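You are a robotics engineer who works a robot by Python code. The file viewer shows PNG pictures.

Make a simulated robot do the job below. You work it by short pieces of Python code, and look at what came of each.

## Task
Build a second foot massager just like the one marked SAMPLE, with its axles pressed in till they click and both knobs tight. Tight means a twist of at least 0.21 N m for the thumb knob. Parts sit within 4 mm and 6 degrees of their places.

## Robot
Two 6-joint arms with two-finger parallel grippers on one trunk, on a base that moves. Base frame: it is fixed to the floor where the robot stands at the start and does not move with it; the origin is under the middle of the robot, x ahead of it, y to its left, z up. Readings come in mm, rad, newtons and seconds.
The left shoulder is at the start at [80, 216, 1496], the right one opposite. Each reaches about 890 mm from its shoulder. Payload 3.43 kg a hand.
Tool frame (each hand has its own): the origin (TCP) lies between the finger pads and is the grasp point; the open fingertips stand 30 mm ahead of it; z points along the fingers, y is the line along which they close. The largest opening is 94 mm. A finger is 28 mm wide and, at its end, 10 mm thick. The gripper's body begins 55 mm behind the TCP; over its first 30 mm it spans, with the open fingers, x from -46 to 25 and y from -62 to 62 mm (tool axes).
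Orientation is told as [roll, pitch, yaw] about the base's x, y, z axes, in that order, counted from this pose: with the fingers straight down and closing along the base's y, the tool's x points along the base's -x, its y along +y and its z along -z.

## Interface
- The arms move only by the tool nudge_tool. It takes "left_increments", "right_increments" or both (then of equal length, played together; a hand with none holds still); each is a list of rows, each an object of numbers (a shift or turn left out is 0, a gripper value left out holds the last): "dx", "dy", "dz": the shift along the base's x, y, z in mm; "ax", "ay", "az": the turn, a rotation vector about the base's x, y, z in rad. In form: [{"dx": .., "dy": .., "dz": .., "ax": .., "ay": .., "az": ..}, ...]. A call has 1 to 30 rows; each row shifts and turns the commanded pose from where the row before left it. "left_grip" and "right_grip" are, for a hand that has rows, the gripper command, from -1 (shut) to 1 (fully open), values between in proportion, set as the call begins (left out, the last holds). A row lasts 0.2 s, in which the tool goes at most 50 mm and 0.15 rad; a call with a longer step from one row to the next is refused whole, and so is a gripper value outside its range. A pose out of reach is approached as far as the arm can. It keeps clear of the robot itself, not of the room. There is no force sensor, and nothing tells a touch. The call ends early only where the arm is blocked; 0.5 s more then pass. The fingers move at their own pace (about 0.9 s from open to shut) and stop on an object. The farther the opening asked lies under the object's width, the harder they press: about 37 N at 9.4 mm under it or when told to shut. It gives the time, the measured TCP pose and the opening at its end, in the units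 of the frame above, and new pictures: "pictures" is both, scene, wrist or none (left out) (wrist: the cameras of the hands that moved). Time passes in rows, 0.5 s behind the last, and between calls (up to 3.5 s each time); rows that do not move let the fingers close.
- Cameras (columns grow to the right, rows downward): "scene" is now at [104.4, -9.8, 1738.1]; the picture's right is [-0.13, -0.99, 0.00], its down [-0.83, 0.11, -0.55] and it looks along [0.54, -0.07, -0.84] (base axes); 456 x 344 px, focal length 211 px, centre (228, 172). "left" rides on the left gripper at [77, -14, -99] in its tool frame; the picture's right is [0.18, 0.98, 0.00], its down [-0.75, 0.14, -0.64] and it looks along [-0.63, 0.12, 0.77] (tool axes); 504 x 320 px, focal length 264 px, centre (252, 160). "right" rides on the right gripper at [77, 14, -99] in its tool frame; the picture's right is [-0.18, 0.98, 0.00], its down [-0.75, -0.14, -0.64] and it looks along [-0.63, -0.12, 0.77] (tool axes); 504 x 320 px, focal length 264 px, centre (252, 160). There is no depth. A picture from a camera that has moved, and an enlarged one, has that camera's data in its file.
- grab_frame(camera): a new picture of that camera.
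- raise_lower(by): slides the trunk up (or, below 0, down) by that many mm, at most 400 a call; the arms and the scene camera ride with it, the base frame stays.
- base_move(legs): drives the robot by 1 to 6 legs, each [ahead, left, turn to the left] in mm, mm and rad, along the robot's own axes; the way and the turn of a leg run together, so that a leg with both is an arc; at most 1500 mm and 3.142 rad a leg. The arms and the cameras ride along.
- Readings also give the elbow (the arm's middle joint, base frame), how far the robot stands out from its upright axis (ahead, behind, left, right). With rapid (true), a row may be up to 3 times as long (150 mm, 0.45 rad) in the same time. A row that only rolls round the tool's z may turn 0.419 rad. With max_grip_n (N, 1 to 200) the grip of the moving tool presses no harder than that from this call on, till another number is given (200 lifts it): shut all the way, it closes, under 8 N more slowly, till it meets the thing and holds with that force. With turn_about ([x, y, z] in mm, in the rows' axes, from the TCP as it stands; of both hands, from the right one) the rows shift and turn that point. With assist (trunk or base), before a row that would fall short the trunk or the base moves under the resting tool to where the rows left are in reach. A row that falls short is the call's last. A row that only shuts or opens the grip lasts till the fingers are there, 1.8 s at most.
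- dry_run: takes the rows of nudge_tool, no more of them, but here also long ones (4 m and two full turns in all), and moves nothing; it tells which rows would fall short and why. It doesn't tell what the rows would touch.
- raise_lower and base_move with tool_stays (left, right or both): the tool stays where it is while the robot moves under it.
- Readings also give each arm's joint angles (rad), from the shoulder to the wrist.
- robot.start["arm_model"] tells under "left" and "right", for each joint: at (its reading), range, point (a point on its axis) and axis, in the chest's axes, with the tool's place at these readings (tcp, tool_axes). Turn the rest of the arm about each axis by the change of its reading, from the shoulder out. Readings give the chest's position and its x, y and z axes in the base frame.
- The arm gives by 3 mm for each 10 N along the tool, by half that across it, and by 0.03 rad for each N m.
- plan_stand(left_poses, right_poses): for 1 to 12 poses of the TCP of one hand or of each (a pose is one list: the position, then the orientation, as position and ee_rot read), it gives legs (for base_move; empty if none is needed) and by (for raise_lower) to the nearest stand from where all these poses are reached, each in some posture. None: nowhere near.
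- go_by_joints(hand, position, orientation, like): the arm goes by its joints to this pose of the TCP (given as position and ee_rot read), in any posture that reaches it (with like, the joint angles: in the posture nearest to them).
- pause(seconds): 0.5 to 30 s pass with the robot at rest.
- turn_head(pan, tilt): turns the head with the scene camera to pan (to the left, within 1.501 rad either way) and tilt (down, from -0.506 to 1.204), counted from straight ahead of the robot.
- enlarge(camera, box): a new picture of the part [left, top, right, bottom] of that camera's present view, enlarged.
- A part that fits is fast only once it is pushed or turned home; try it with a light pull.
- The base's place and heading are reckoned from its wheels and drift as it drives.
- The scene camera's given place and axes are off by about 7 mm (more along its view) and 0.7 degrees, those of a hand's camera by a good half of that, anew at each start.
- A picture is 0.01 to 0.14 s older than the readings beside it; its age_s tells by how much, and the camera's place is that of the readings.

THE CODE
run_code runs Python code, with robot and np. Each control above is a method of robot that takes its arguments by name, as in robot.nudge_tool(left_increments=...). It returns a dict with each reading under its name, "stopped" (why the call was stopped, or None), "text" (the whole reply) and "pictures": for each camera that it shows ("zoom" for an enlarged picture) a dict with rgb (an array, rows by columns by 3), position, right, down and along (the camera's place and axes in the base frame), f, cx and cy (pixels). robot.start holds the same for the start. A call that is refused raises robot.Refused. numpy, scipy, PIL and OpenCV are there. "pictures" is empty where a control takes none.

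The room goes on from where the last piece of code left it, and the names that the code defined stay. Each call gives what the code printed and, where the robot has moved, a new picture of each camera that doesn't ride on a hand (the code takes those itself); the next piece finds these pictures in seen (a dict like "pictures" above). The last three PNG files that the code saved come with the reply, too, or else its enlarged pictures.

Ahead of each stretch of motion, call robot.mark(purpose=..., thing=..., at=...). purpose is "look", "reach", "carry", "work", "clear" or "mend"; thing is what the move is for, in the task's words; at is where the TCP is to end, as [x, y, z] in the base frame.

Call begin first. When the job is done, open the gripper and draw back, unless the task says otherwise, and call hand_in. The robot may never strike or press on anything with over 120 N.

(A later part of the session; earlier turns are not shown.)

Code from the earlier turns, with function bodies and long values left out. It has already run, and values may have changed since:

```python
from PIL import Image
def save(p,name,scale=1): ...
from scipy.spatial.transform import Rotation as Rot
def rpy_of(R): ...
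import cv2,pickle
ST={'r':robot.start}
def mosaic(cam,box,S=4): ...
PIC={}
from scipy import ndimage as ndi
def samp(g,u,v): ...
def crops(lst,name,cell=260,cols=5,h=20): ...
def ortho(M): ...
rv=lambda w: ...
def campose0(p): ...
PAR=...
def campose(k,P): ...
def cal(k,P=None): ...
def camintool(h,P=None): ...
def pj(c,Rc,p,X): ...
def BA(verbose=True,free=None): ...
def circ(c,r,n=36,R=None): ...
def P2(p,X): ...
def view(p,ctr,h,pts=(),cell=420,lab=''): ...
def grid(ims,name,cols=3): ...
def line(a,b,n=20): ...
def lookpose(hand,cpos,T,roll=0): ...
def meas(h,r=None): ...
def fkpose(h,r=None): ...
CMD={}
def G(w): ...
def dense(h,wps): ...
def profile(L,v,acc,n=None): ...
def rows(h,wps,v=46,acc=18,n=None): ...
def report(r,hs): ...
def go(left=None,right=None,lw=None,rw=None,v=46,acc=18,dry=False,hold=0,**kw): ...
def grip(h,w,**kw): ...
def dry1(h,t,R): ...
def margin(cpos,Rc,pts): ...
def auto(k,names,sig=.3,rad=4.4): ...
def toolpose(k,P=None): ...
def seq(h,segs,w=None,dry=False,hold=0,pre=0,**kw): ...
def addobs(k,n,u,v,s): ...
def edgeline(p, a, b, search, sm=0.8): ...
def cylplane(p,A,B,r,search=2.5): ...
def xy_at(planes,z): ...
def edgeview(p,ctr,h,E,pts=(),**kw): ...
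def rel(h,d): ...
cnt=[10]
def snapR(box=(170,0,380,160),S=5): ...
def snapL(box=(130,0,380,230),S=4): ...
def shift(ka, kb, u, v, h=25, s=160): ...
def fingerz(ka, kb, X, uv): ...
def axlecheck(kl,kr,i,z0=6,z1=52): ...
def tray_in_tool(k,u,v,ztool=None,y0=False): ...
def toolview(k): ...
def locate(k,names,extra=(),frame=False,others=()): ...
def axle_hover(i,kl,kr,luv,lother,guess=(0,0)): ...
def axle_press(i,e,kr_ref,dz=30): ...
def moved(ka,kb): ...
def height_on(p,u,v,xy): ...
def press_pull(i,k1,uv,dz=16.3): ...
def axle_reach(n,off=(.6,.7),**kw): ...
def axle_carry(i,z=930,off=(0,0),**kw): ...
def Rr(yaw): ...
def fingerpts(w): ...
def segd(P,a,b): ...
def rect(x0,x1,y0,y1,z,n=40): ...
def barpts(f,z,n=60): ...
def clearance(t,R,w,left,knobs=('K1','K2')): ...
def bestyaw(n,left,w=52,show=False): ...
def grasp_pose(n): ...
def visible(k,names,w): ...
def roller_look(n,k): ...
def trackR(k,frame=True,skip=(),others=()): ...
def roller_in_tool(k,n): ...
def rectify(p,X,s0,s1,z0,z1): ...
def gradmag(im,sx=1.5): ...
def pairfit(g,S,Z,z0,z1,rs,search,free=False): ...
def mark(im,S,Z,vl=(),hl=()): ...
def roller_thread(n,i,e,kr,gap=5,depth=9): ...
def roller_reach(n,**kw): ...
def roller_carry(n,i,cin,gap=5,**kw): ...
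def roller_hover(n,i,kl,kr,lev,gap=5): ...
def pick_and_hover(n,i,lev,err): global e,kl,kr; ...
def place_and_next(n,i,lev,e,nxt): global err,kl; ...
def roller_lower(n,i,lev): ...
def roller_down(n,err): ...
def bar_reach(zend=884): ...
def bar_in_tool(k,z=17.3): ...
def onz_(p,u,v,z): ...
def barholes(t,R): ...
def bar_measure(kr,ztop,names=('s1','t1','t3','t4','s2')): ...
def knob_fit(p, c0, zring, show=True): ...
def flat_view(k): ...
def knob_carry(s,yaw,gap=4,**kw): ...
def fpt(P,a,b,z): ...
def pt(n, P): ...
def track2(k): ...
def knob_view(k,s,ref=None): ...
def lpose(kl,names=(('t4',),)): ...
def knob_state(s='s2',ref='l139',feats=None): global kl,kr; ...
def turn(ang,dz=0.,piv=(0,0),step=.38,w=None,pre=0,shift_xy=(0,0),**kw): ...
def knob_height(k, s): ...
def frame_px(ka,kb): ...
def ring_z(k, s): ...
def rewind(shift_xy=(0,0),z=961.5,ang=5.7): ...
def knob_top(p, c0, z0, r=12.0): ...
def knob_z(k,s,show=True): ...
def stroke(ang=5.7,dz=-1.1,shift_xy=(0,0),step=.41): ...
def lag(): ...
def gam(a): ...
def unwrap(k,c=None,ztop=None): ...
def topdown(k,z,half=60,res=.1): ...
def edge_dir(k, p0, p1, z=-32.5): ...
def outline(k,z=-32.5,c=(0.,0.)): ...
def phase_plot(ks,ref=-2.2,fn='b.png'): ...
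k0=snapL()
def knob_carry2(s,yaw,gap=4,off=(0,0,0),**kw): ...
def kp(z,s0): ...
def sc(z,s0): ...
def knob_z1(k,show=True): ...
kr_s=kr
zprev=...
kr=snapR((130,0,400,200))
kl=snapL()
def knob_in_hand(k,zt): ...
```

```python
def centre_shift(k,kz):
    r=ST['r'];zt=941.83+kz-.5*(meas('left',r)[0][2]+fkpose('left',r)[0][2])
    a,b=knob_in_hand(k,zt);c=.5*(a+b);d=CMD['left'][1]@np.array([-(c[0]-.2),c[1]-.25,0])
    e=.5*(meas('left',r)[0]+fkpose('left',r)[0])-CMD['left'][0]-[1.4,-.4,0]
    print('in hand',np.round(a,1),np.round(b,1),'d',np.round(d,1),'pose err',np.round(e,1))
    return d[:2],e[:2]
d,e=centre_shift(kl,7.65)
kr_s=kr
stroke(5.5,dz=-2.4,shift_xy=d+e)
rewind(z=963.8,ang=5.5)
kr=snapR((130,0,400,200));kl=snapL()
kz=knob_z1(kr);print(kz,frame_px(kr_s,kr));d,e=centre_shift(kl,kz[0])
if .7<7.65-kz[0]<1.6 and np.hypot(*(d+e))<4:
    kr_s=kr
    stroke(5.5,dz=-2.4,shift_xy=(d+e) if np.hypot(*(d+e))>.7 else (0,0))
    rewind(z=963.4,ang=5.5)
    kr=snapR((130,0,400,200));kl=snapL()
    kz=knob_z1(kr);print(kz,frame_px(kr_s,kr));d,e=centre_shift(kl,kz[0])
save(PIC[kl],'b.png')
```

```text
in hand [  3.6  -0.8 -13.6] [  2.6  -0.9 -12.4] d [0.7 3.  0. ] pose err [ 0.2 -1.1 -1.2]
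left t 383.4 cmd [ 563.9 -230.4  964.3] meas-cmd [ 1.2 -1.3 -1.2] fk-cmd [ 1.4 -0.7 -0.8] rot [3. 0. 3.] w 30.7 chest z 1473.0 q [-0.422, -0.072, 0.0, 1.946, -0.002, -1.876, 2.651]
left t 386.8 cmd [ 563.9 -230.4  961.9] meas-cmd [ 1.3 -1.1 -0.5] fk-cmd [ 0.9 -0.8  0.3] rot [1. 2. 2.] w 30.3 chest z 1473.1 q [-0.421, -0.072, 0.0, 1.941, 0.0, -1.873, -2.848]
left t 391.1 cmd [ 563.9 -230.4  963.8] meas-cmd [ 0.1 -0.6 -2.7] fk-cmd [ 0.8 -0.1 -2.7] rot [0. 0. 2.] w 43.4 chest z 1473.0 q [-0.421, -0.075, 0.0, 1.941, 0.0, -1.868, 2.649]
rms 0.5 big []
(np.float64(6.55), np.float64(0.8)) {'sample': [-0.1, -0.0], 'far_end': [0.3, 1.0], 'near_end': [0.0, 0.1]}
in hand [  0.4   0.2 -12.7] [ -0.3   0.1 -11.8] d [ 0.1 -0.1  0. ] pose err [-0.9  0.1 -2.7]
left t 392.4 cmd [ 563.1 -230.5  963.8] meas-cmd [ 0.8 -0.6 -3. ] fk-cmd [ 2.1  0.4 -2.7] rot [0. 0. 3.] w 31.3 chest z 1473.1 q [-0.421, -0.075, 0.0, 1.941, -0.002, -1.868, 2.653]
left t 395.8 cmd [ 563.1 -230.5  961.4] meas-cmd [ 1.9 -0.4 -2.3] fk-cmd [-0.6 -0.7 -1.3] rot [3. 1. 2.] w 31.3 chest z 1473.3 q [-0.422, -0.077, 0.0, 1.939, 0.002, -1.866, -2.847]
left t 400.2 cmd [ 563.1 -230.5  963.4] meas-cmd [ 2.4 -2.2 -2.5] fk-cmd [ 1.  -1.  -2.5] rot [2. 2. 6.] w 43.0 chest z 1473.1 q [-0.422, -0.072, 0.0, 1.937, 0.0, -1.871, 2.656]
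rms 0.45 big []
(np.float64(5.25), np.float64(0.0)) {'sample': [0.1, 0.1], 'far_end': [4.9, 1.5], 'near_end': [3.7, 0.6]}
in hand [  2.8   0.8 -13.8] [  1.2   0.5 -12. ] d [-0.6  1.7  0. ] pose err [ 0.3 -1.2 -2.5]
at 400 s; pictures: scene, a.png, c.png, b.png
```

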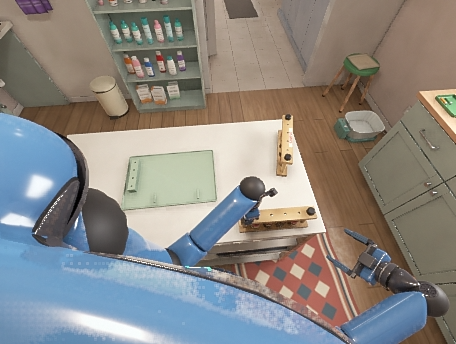

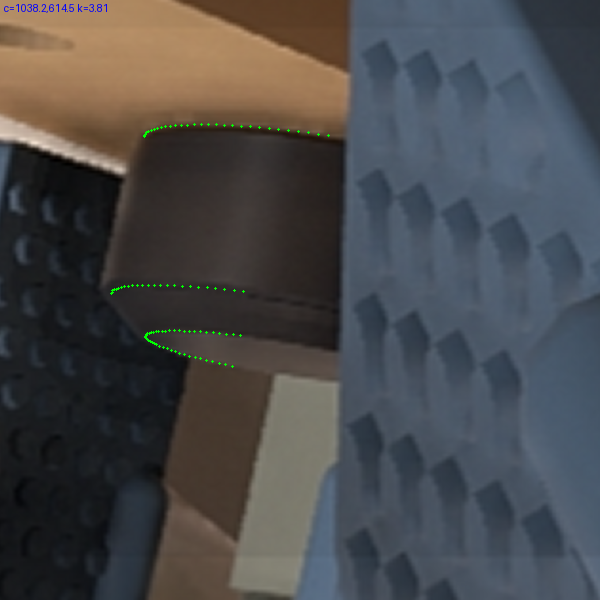

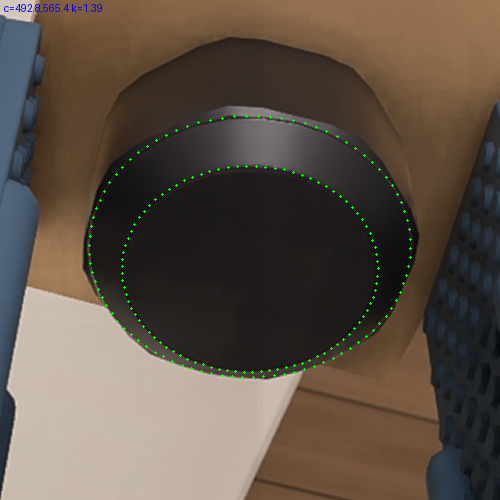

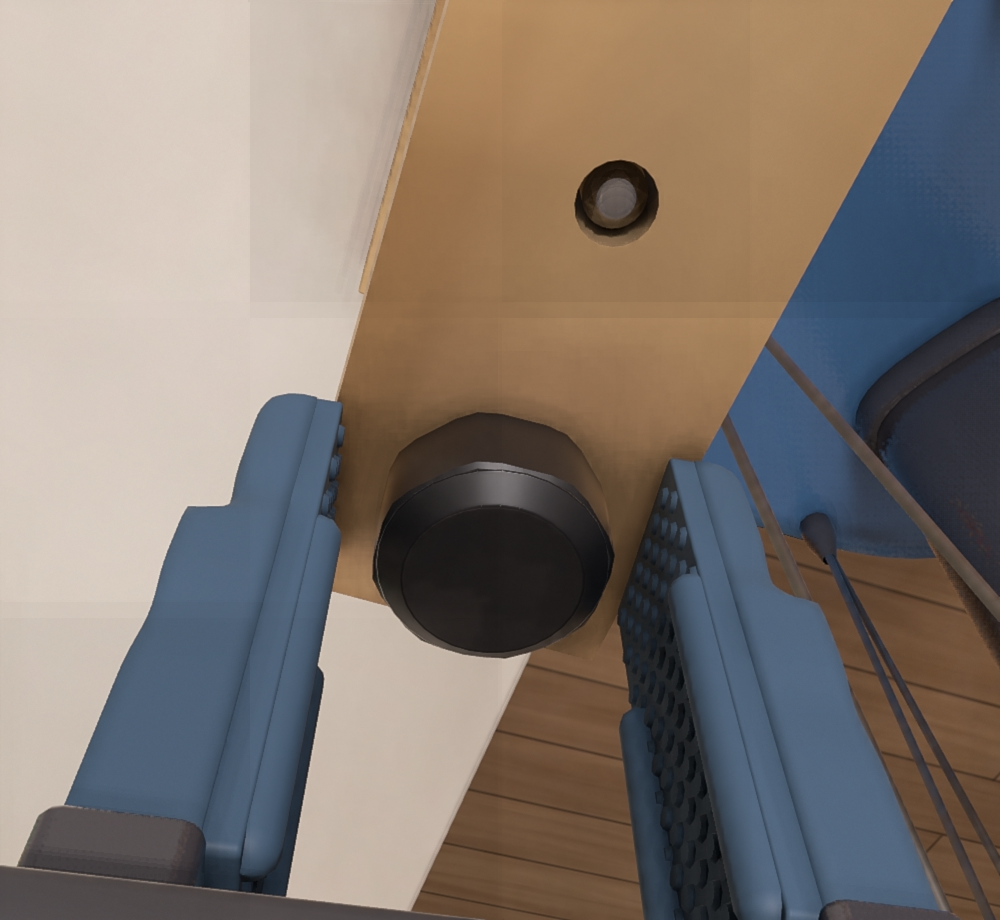

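```python
kr_s=kr;kl_o=kl
robot.mark(purpose='work',thing='screw the second knob down',at=list(map(float,rel('left',[*(d+e),-.4]))))
seq('left',[([(rel('left',[*(d+e),1.0]),None)],3,3)],w=0,hold=2)
turn(-3.9,dz=-1.4,step=.41)
print('lag',lag())
kr=snapR((130,0,400,200));kl=snapL()
print(knob_z1(kr),frame_px(kr_s,kr))
Image.fromarray(np.hstack([topdown(k,-32.5,70,.2) for k in (kl_o,kl)])).save('b.png')
```

```text
left t 401.0 cmd [ 562.8 -230.   964.4] meas-cmd [ 2.2 -1.5 -2.2] fk-cmd [ 1.4 -1.6 -2. ] rot [2. 2. 0.] w 30.8 chest z 1473.1 q [-0.422, -0.073, 0.0, 1.943, 0.0, -1.873, 2.651]
left t 403.6 cmd [ 562.8 -230.   963. ] meas-cmd [ 0.7 -1.7 -2.4] fk-cmd [ 0.8 -1.8 -1.8] rot [-2.  1.  7.] w 30.9 chest z 1473.0 q [-0.422, -0.075, 0.0, 1.941, 0.002, -1.866, -1.241]
lag (np.float64(7.0), np.float64(8.2))
rms 0.45 big []
(np.float64(4.7), np.float64(0.4)) {'sample': [0.1, 0.0], 'far_end': [0.1, 0.1], 'near_end': [-0.5, -0.3]}
at 404 s; pictures: scene, a.png, b.png
```

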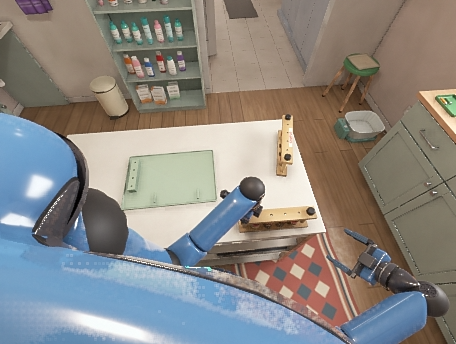

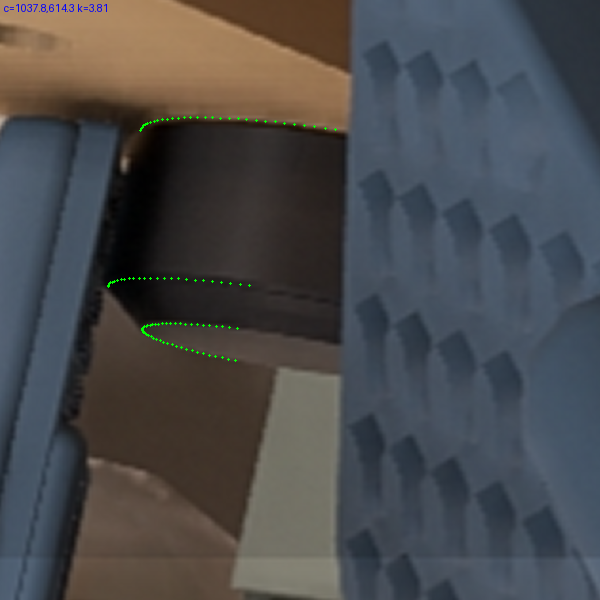

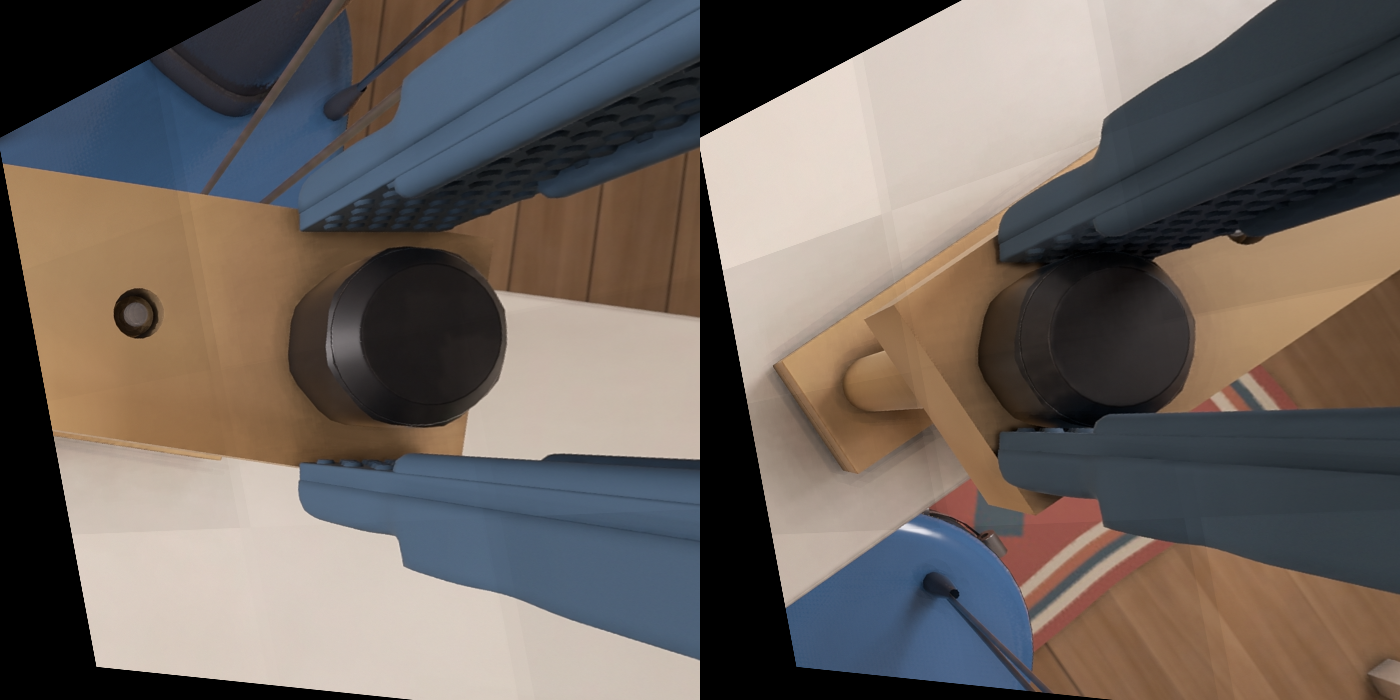

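```python
kl_a=kl;kr_s=kr
robot.mark(purpose='work',thing='tighten the second knob',at=list(map(float,CMD['left'][0])))
turn(-.62,step=.3,w=0,pre=2,max_grip_n=200)
print('lag',lag())
kr=snapR((130,0,400,200));kl=snapL()
print(knob_z1(kr,False),frame_px(kr_s,kr))
Image.fromarray(np.hstack([topdown(k,-31.5,40,.115) for k in (kl_a,kl)])).save('a.png')
def phase_plot(ks,c=(1.5,0),z=-31.5,fn='b.png'):
    W_=np.full((400,1200,3),255,np.uint8);ref=PIC[ks[0]]['st']['left_ee_rot'][2]
    for k,col in zip(ks,[(0,0,0),(255,0,0),(0,160,0),(0,0,255)]):
        th,o=outline(k,z,c);yaw=PIC[k]['st']['left_ee_rot'][2]
        o=o-np.polyval(np.polyfit(th,o,2),th);d=(yaw-ref+np.pi)%(2*np.pi)-np.pi
        P_=np.stack([750+(th-np.pi+d)*400,200-o*300],1).astype(np.int32);cv2.polylines(W_,[P_],False,col,2)
    Image.fromarray(W_).save(fn)
phase_plot([kl_a,kl])
```

```text
left t 405.1 cmd [ 562.8 -230.   963. ] meas-cmd [ 2.5 -1.1 -1.7] fk-cmd [ 1.7 -0.9 -2.6] rot [-2.  2.  9.] w 30.5 chest z 1473.1 q [-0.419, -0.077, 0.0, 1.941, 0.002, -1.864, -1.861]
lag (np.float64(9.0), np.float64(11.2))
rms 0.97 big []
(np.float64(4.95), np.float64(-0.4)) {'sample': [0.5, 0.8], 'far_end': [5.1, 0.2], 'near_end': [-2.8, 1.6]}
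at 405 s; pictures: scene, a.png, b.png
```

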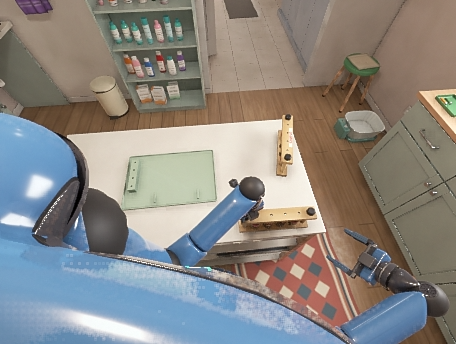

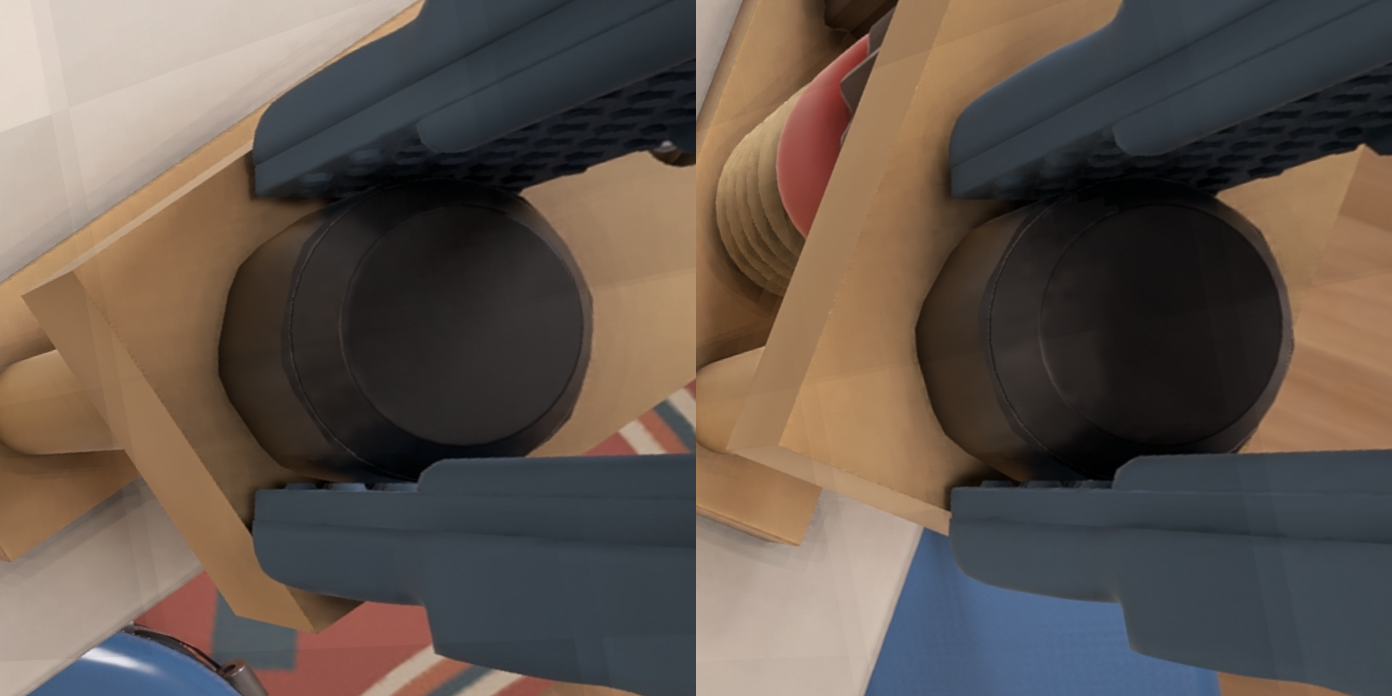

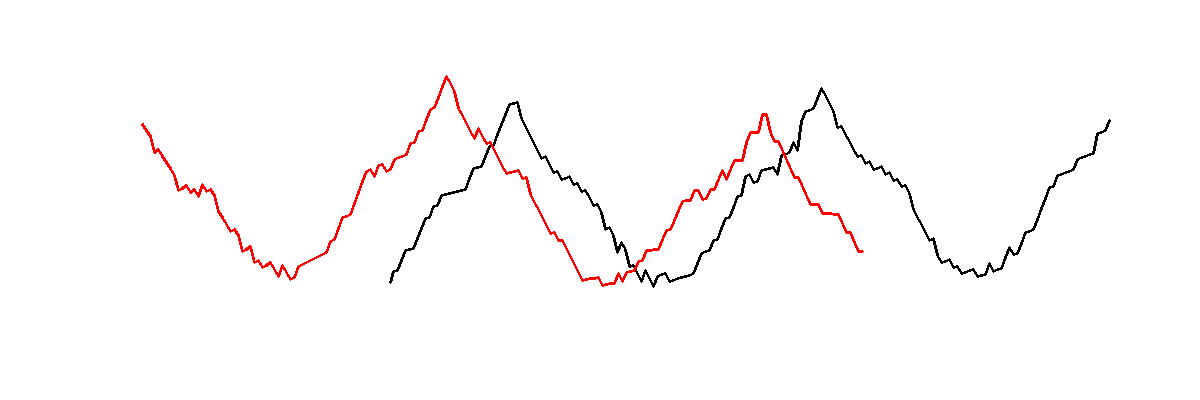

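```python
end=rel('left',[25,130,115])
robot.mark(purpose='clear',thing='let go of the second knob and draw back',at=list(map(float,end)))
seq('left',[([(rel('left',[0,0,30]),None),(rel('left',[8,40,85]),None),(end,None)],40,12)],w=94,pre=3)
kr=snapR((90,0,400,200),5);save(PIC[kr],'a.png')
print(knob_z1(kr,False) if False else '')
cnt[0]+=1;ks='s%d'%cnt[0];PIC[ks]=mosaic('scene',[220,100,335,245],6);save(PIC[ks],'b.png')
kl=snapL((0,0,504,320),2);save(PIC[kl],'c.png')
```

```text
12 rows (not moved): left hand would fall short: row 6, 7, 8, 9, 11 (row 6: joint 5 at its end (1 is at the shoulder); short by 8.0 mm and 0.0 rad; no clear posture reaches the last pose from here; it does with the base -300.0 mm ahead and 0.0 to the left; it does with the tool turned by [-0.122, -0.227, 0.0] rad about the base axes; with assist the robot looks for a place from which the rows are in reach)
at 405 s; pictures: scene, a.png, b.png, c.png
```

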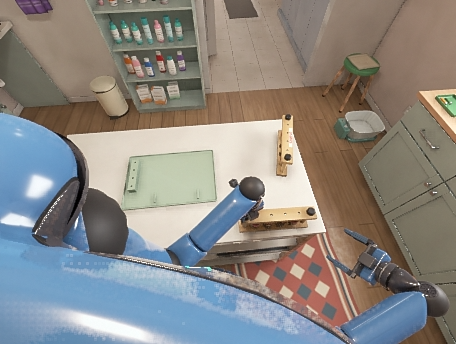

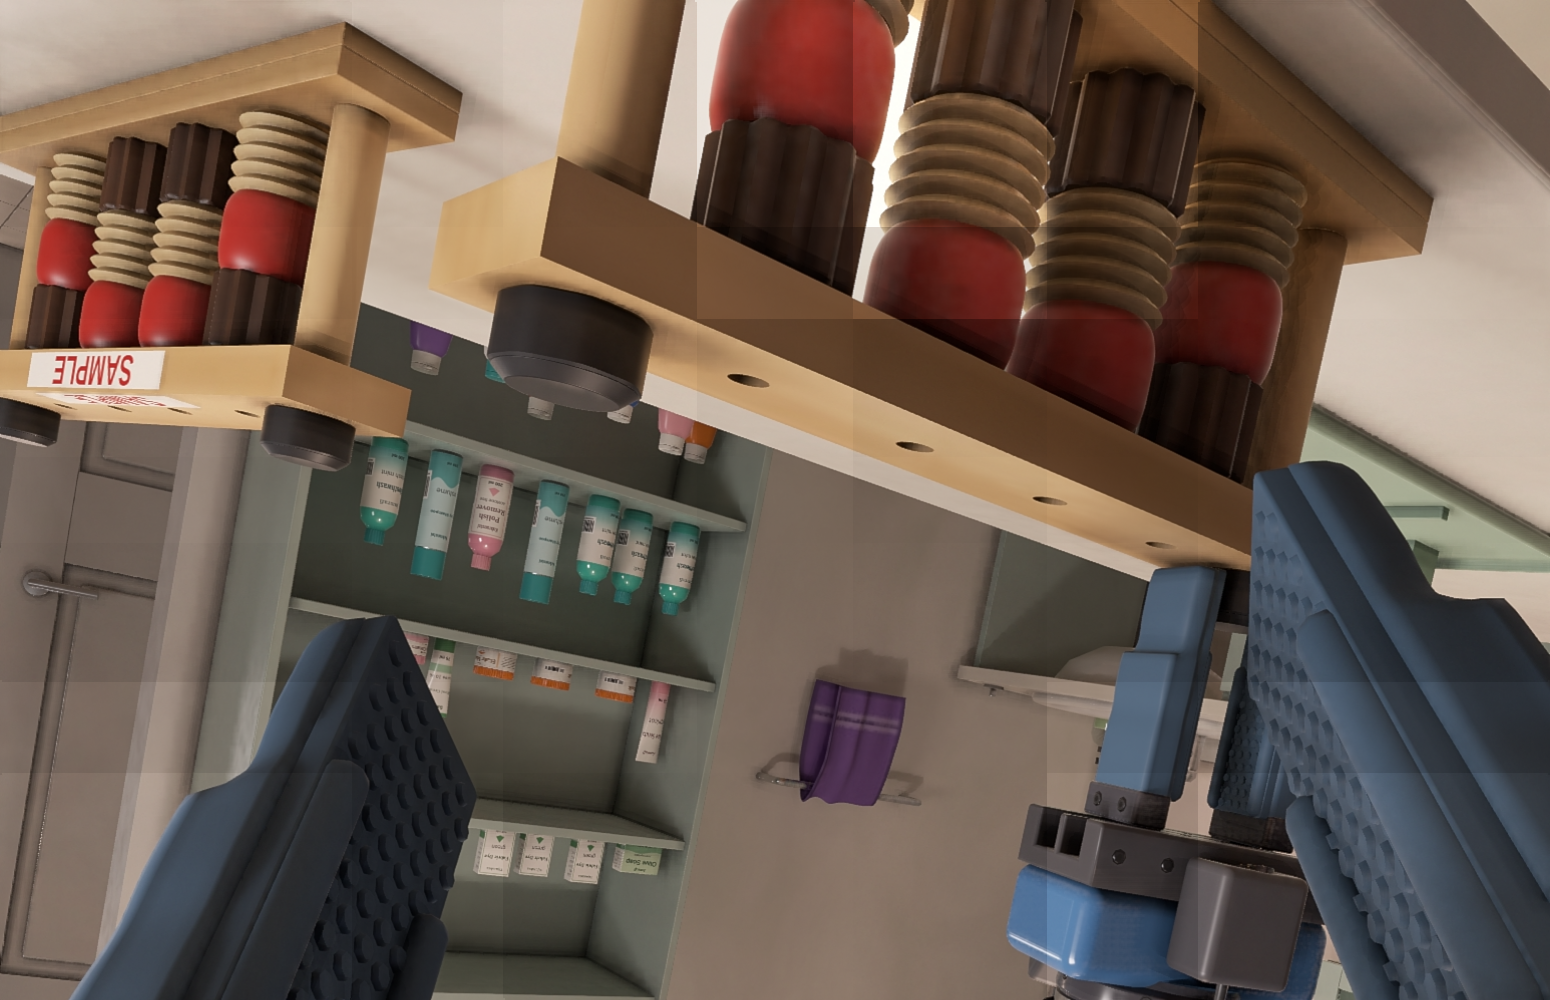

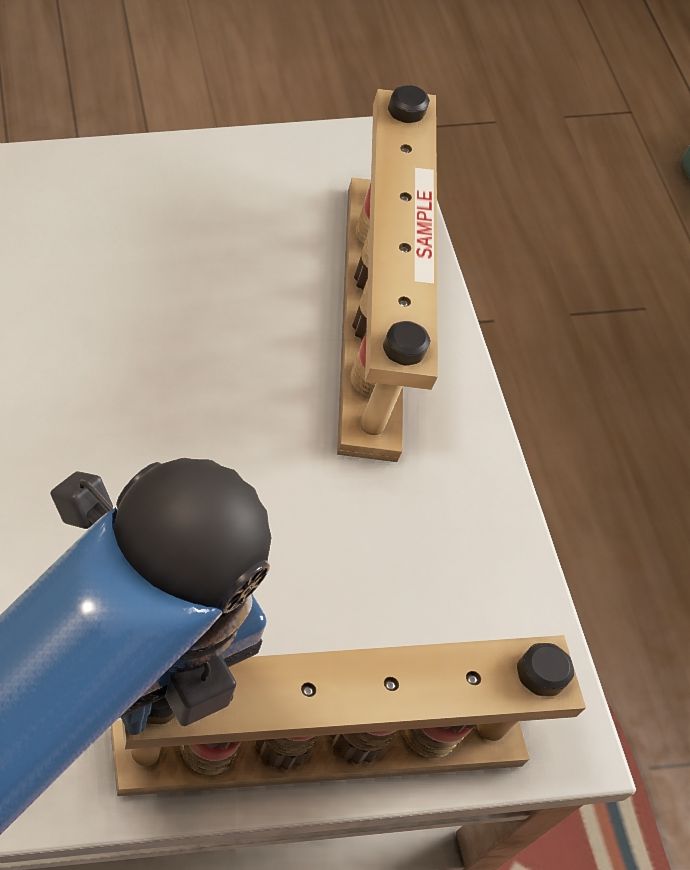

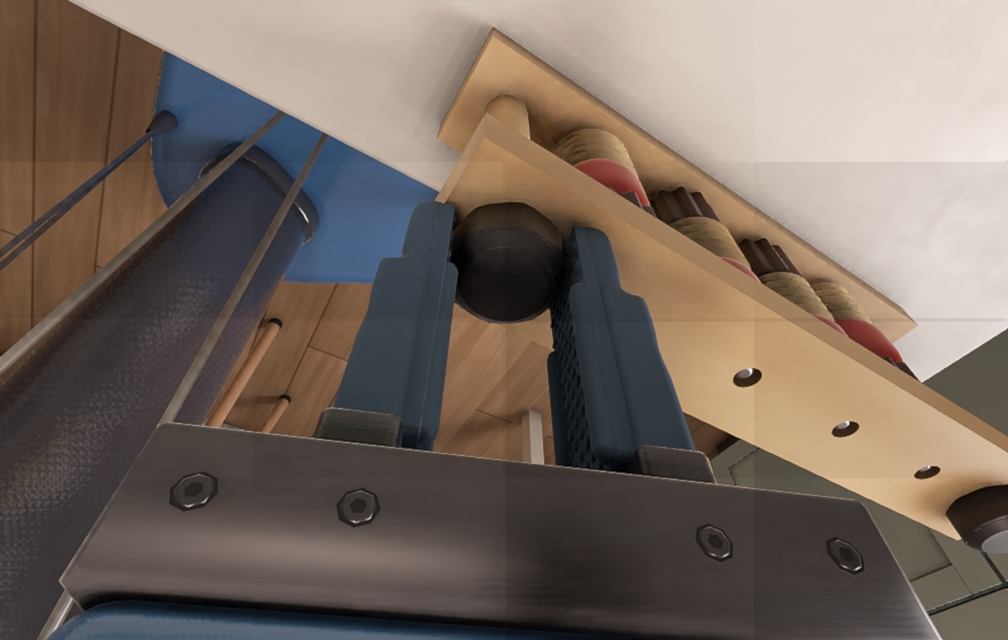

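```python
end=np.array([700.,-70,1015])
robot.mark(purpose='clear',thing='let go of the second knob and draw back',at=list(map(float,end)))
r=seq('left',[([(rel('left',[0,0,24]),None),(rel('left',[22,22,44]),None),(end,None)],40,11)],w=94,pre=3)
if r is not None:
    kr=snapR((90,0,400,200),5);save(PIC[kr],'a.png')
    cnt[0]+=1;ks='s%d'%cnt[0];PIC[ks]=mosaic('scene',[220,100,335,245],6);save(PIC[ks],'b.png')
    kr2=snapR((130,0,400,200));print(frame_px(kr_s,kr2))
    print(knob_z1(kr2,False),knob_z(kr2,'s2',False))
```

```text
13 rows (not moved): left hand would fall short: row 10 (row 10: joint 5 at its end (1 is at the shoulder); short by 29.0 mm and 0.0 rad; no clear posture reaches the last pose from here; it does with the base 100.0 mm ahead and 0.0 to the left; it does with the tool turned by [0.227, -0.122, 0.0] rad about the base axes; with assist the robot looks for a place from which the rows are in reach)
at 405 s; pictures: scene
```

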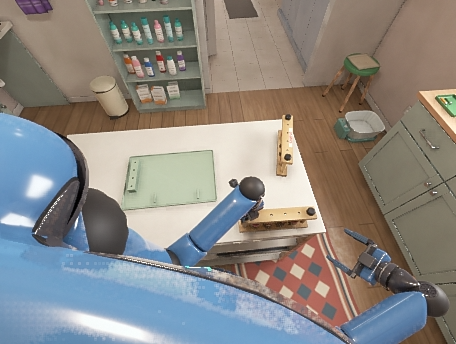

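```python
R0=CMD['left'][1];b_=-.4
Rend=rv(.35*np.array([np.sin(b_),-np.cos(b_),0]))@rv([0,0,.5])@R0
end=np.array([705.,-80,1030])
robot.mark(purpose='clear',thing='let go of the second knob and draw back',at=list(map(float,end)))
r=seq('left',[([(rel('left',[0,0,24]),R0),(rel('left',[22,20,46]),rv(.06*np.array([np.sin(b_),-np.cos(b_),0]))@R0),(end,Rend)],40,11)],w=94,pre=3)
if r is not None:
    kr=snapR((90,0,400,200),5);save(PIC[kr],'a.png')
    cnt[0]+=1;ks='s%d'%cnt[0];PIC[ks]=mosaic('scene',[220,100,335,245],6);save(PIC[ks],'b.png')
    kr2=snapR((130,0,400,200));print(frame_px(kr_s,kr2))
    print(knob_z1(kr2,False),knob_z(kr2,'s2',False))
```

```text
left t 409.1 cmd [ 705.  -80. 1030.] meas-cmd [ 1.9 -2.7 -2.3] fk-cmd [ 1.3 -2.8 -1.1] rot [  888.  -371. -2647.] w 93.8 chest z 1473.0 q [0.209, -0.154, 0.0, 2.199, 0.028, -1.698, -1.991]
{'sample': [-0.3, -0.2], 'far_end': [4.0, -4.0], 'near_end': [-3.2, 0.3]}
rms 1.41 big []
rms 1.41 big []
(np.float64(4.65), np.float64(1.0)) (np.float64(4.75), np.float64(0.4))
at 409 s; pictures: scene, a.png, b.png
```

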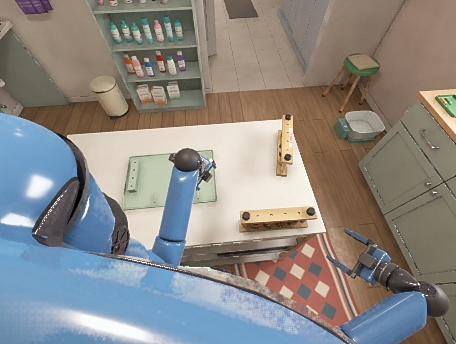

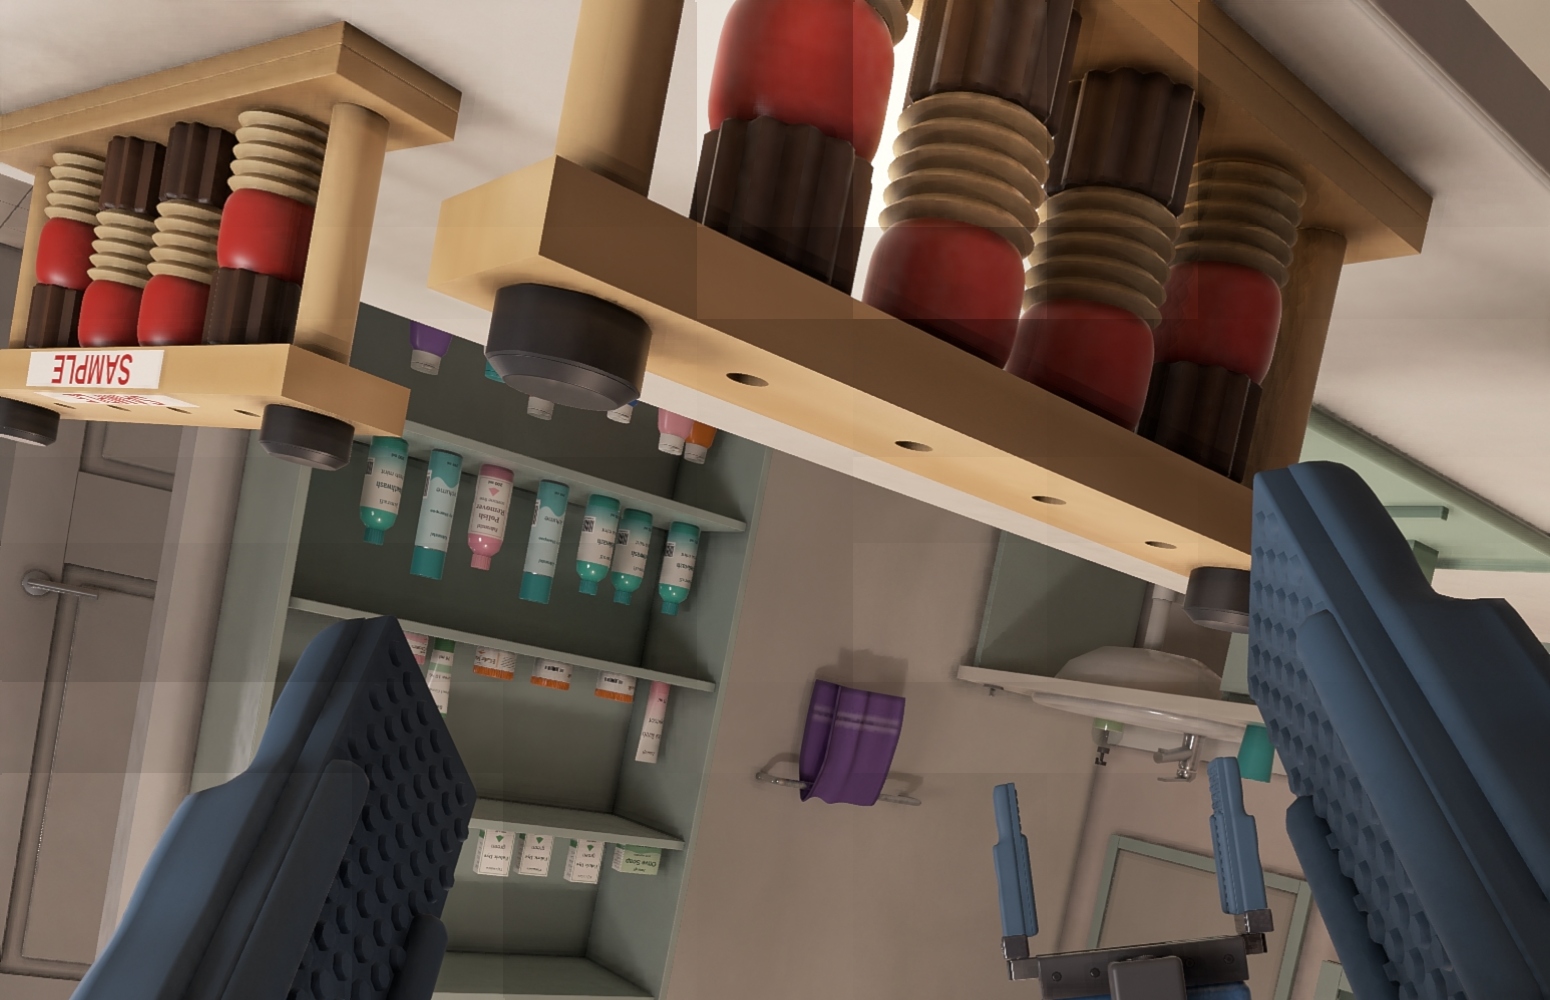

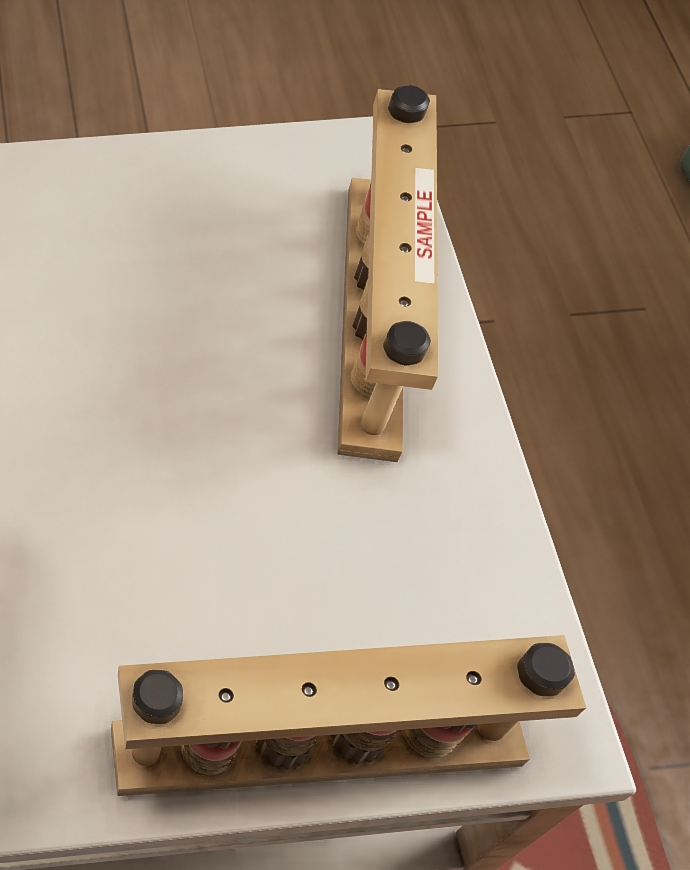

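```python
r=ST['r'];print(r['left_ee_rot'],np.round(rpy_of(CMD['left'][1]),3),r['left_gripper_width'],r['right_gripper_width'],r.get('stopped'))
pf,Rf=fkpose('left',r);print('fk rot err mrad',np.round(1000*Rot.from_matrix(Rf@CMD['left'][1].T).as_rotvec()))
cnt[0]+=1;ks='s%d'%cnt[0];PIC[ks]=mosaic('scene',[90,105,335,255],4);save(PIC[ks],'a.png')
```

```text
[0.327, 0.118, -2.297] [-0.279 -0.215  0.53 ] 93.8 94.0 None
fk rot err mrad [0. 2. 1.]
at 409 s; pictures: a.png
```

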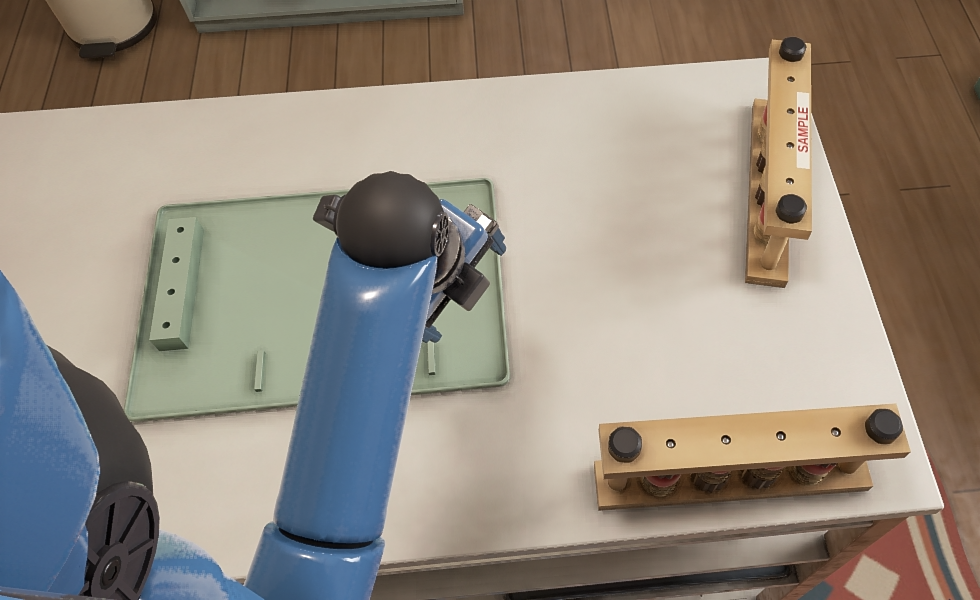

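Request:
hand_in()

```text
Handed in.
```

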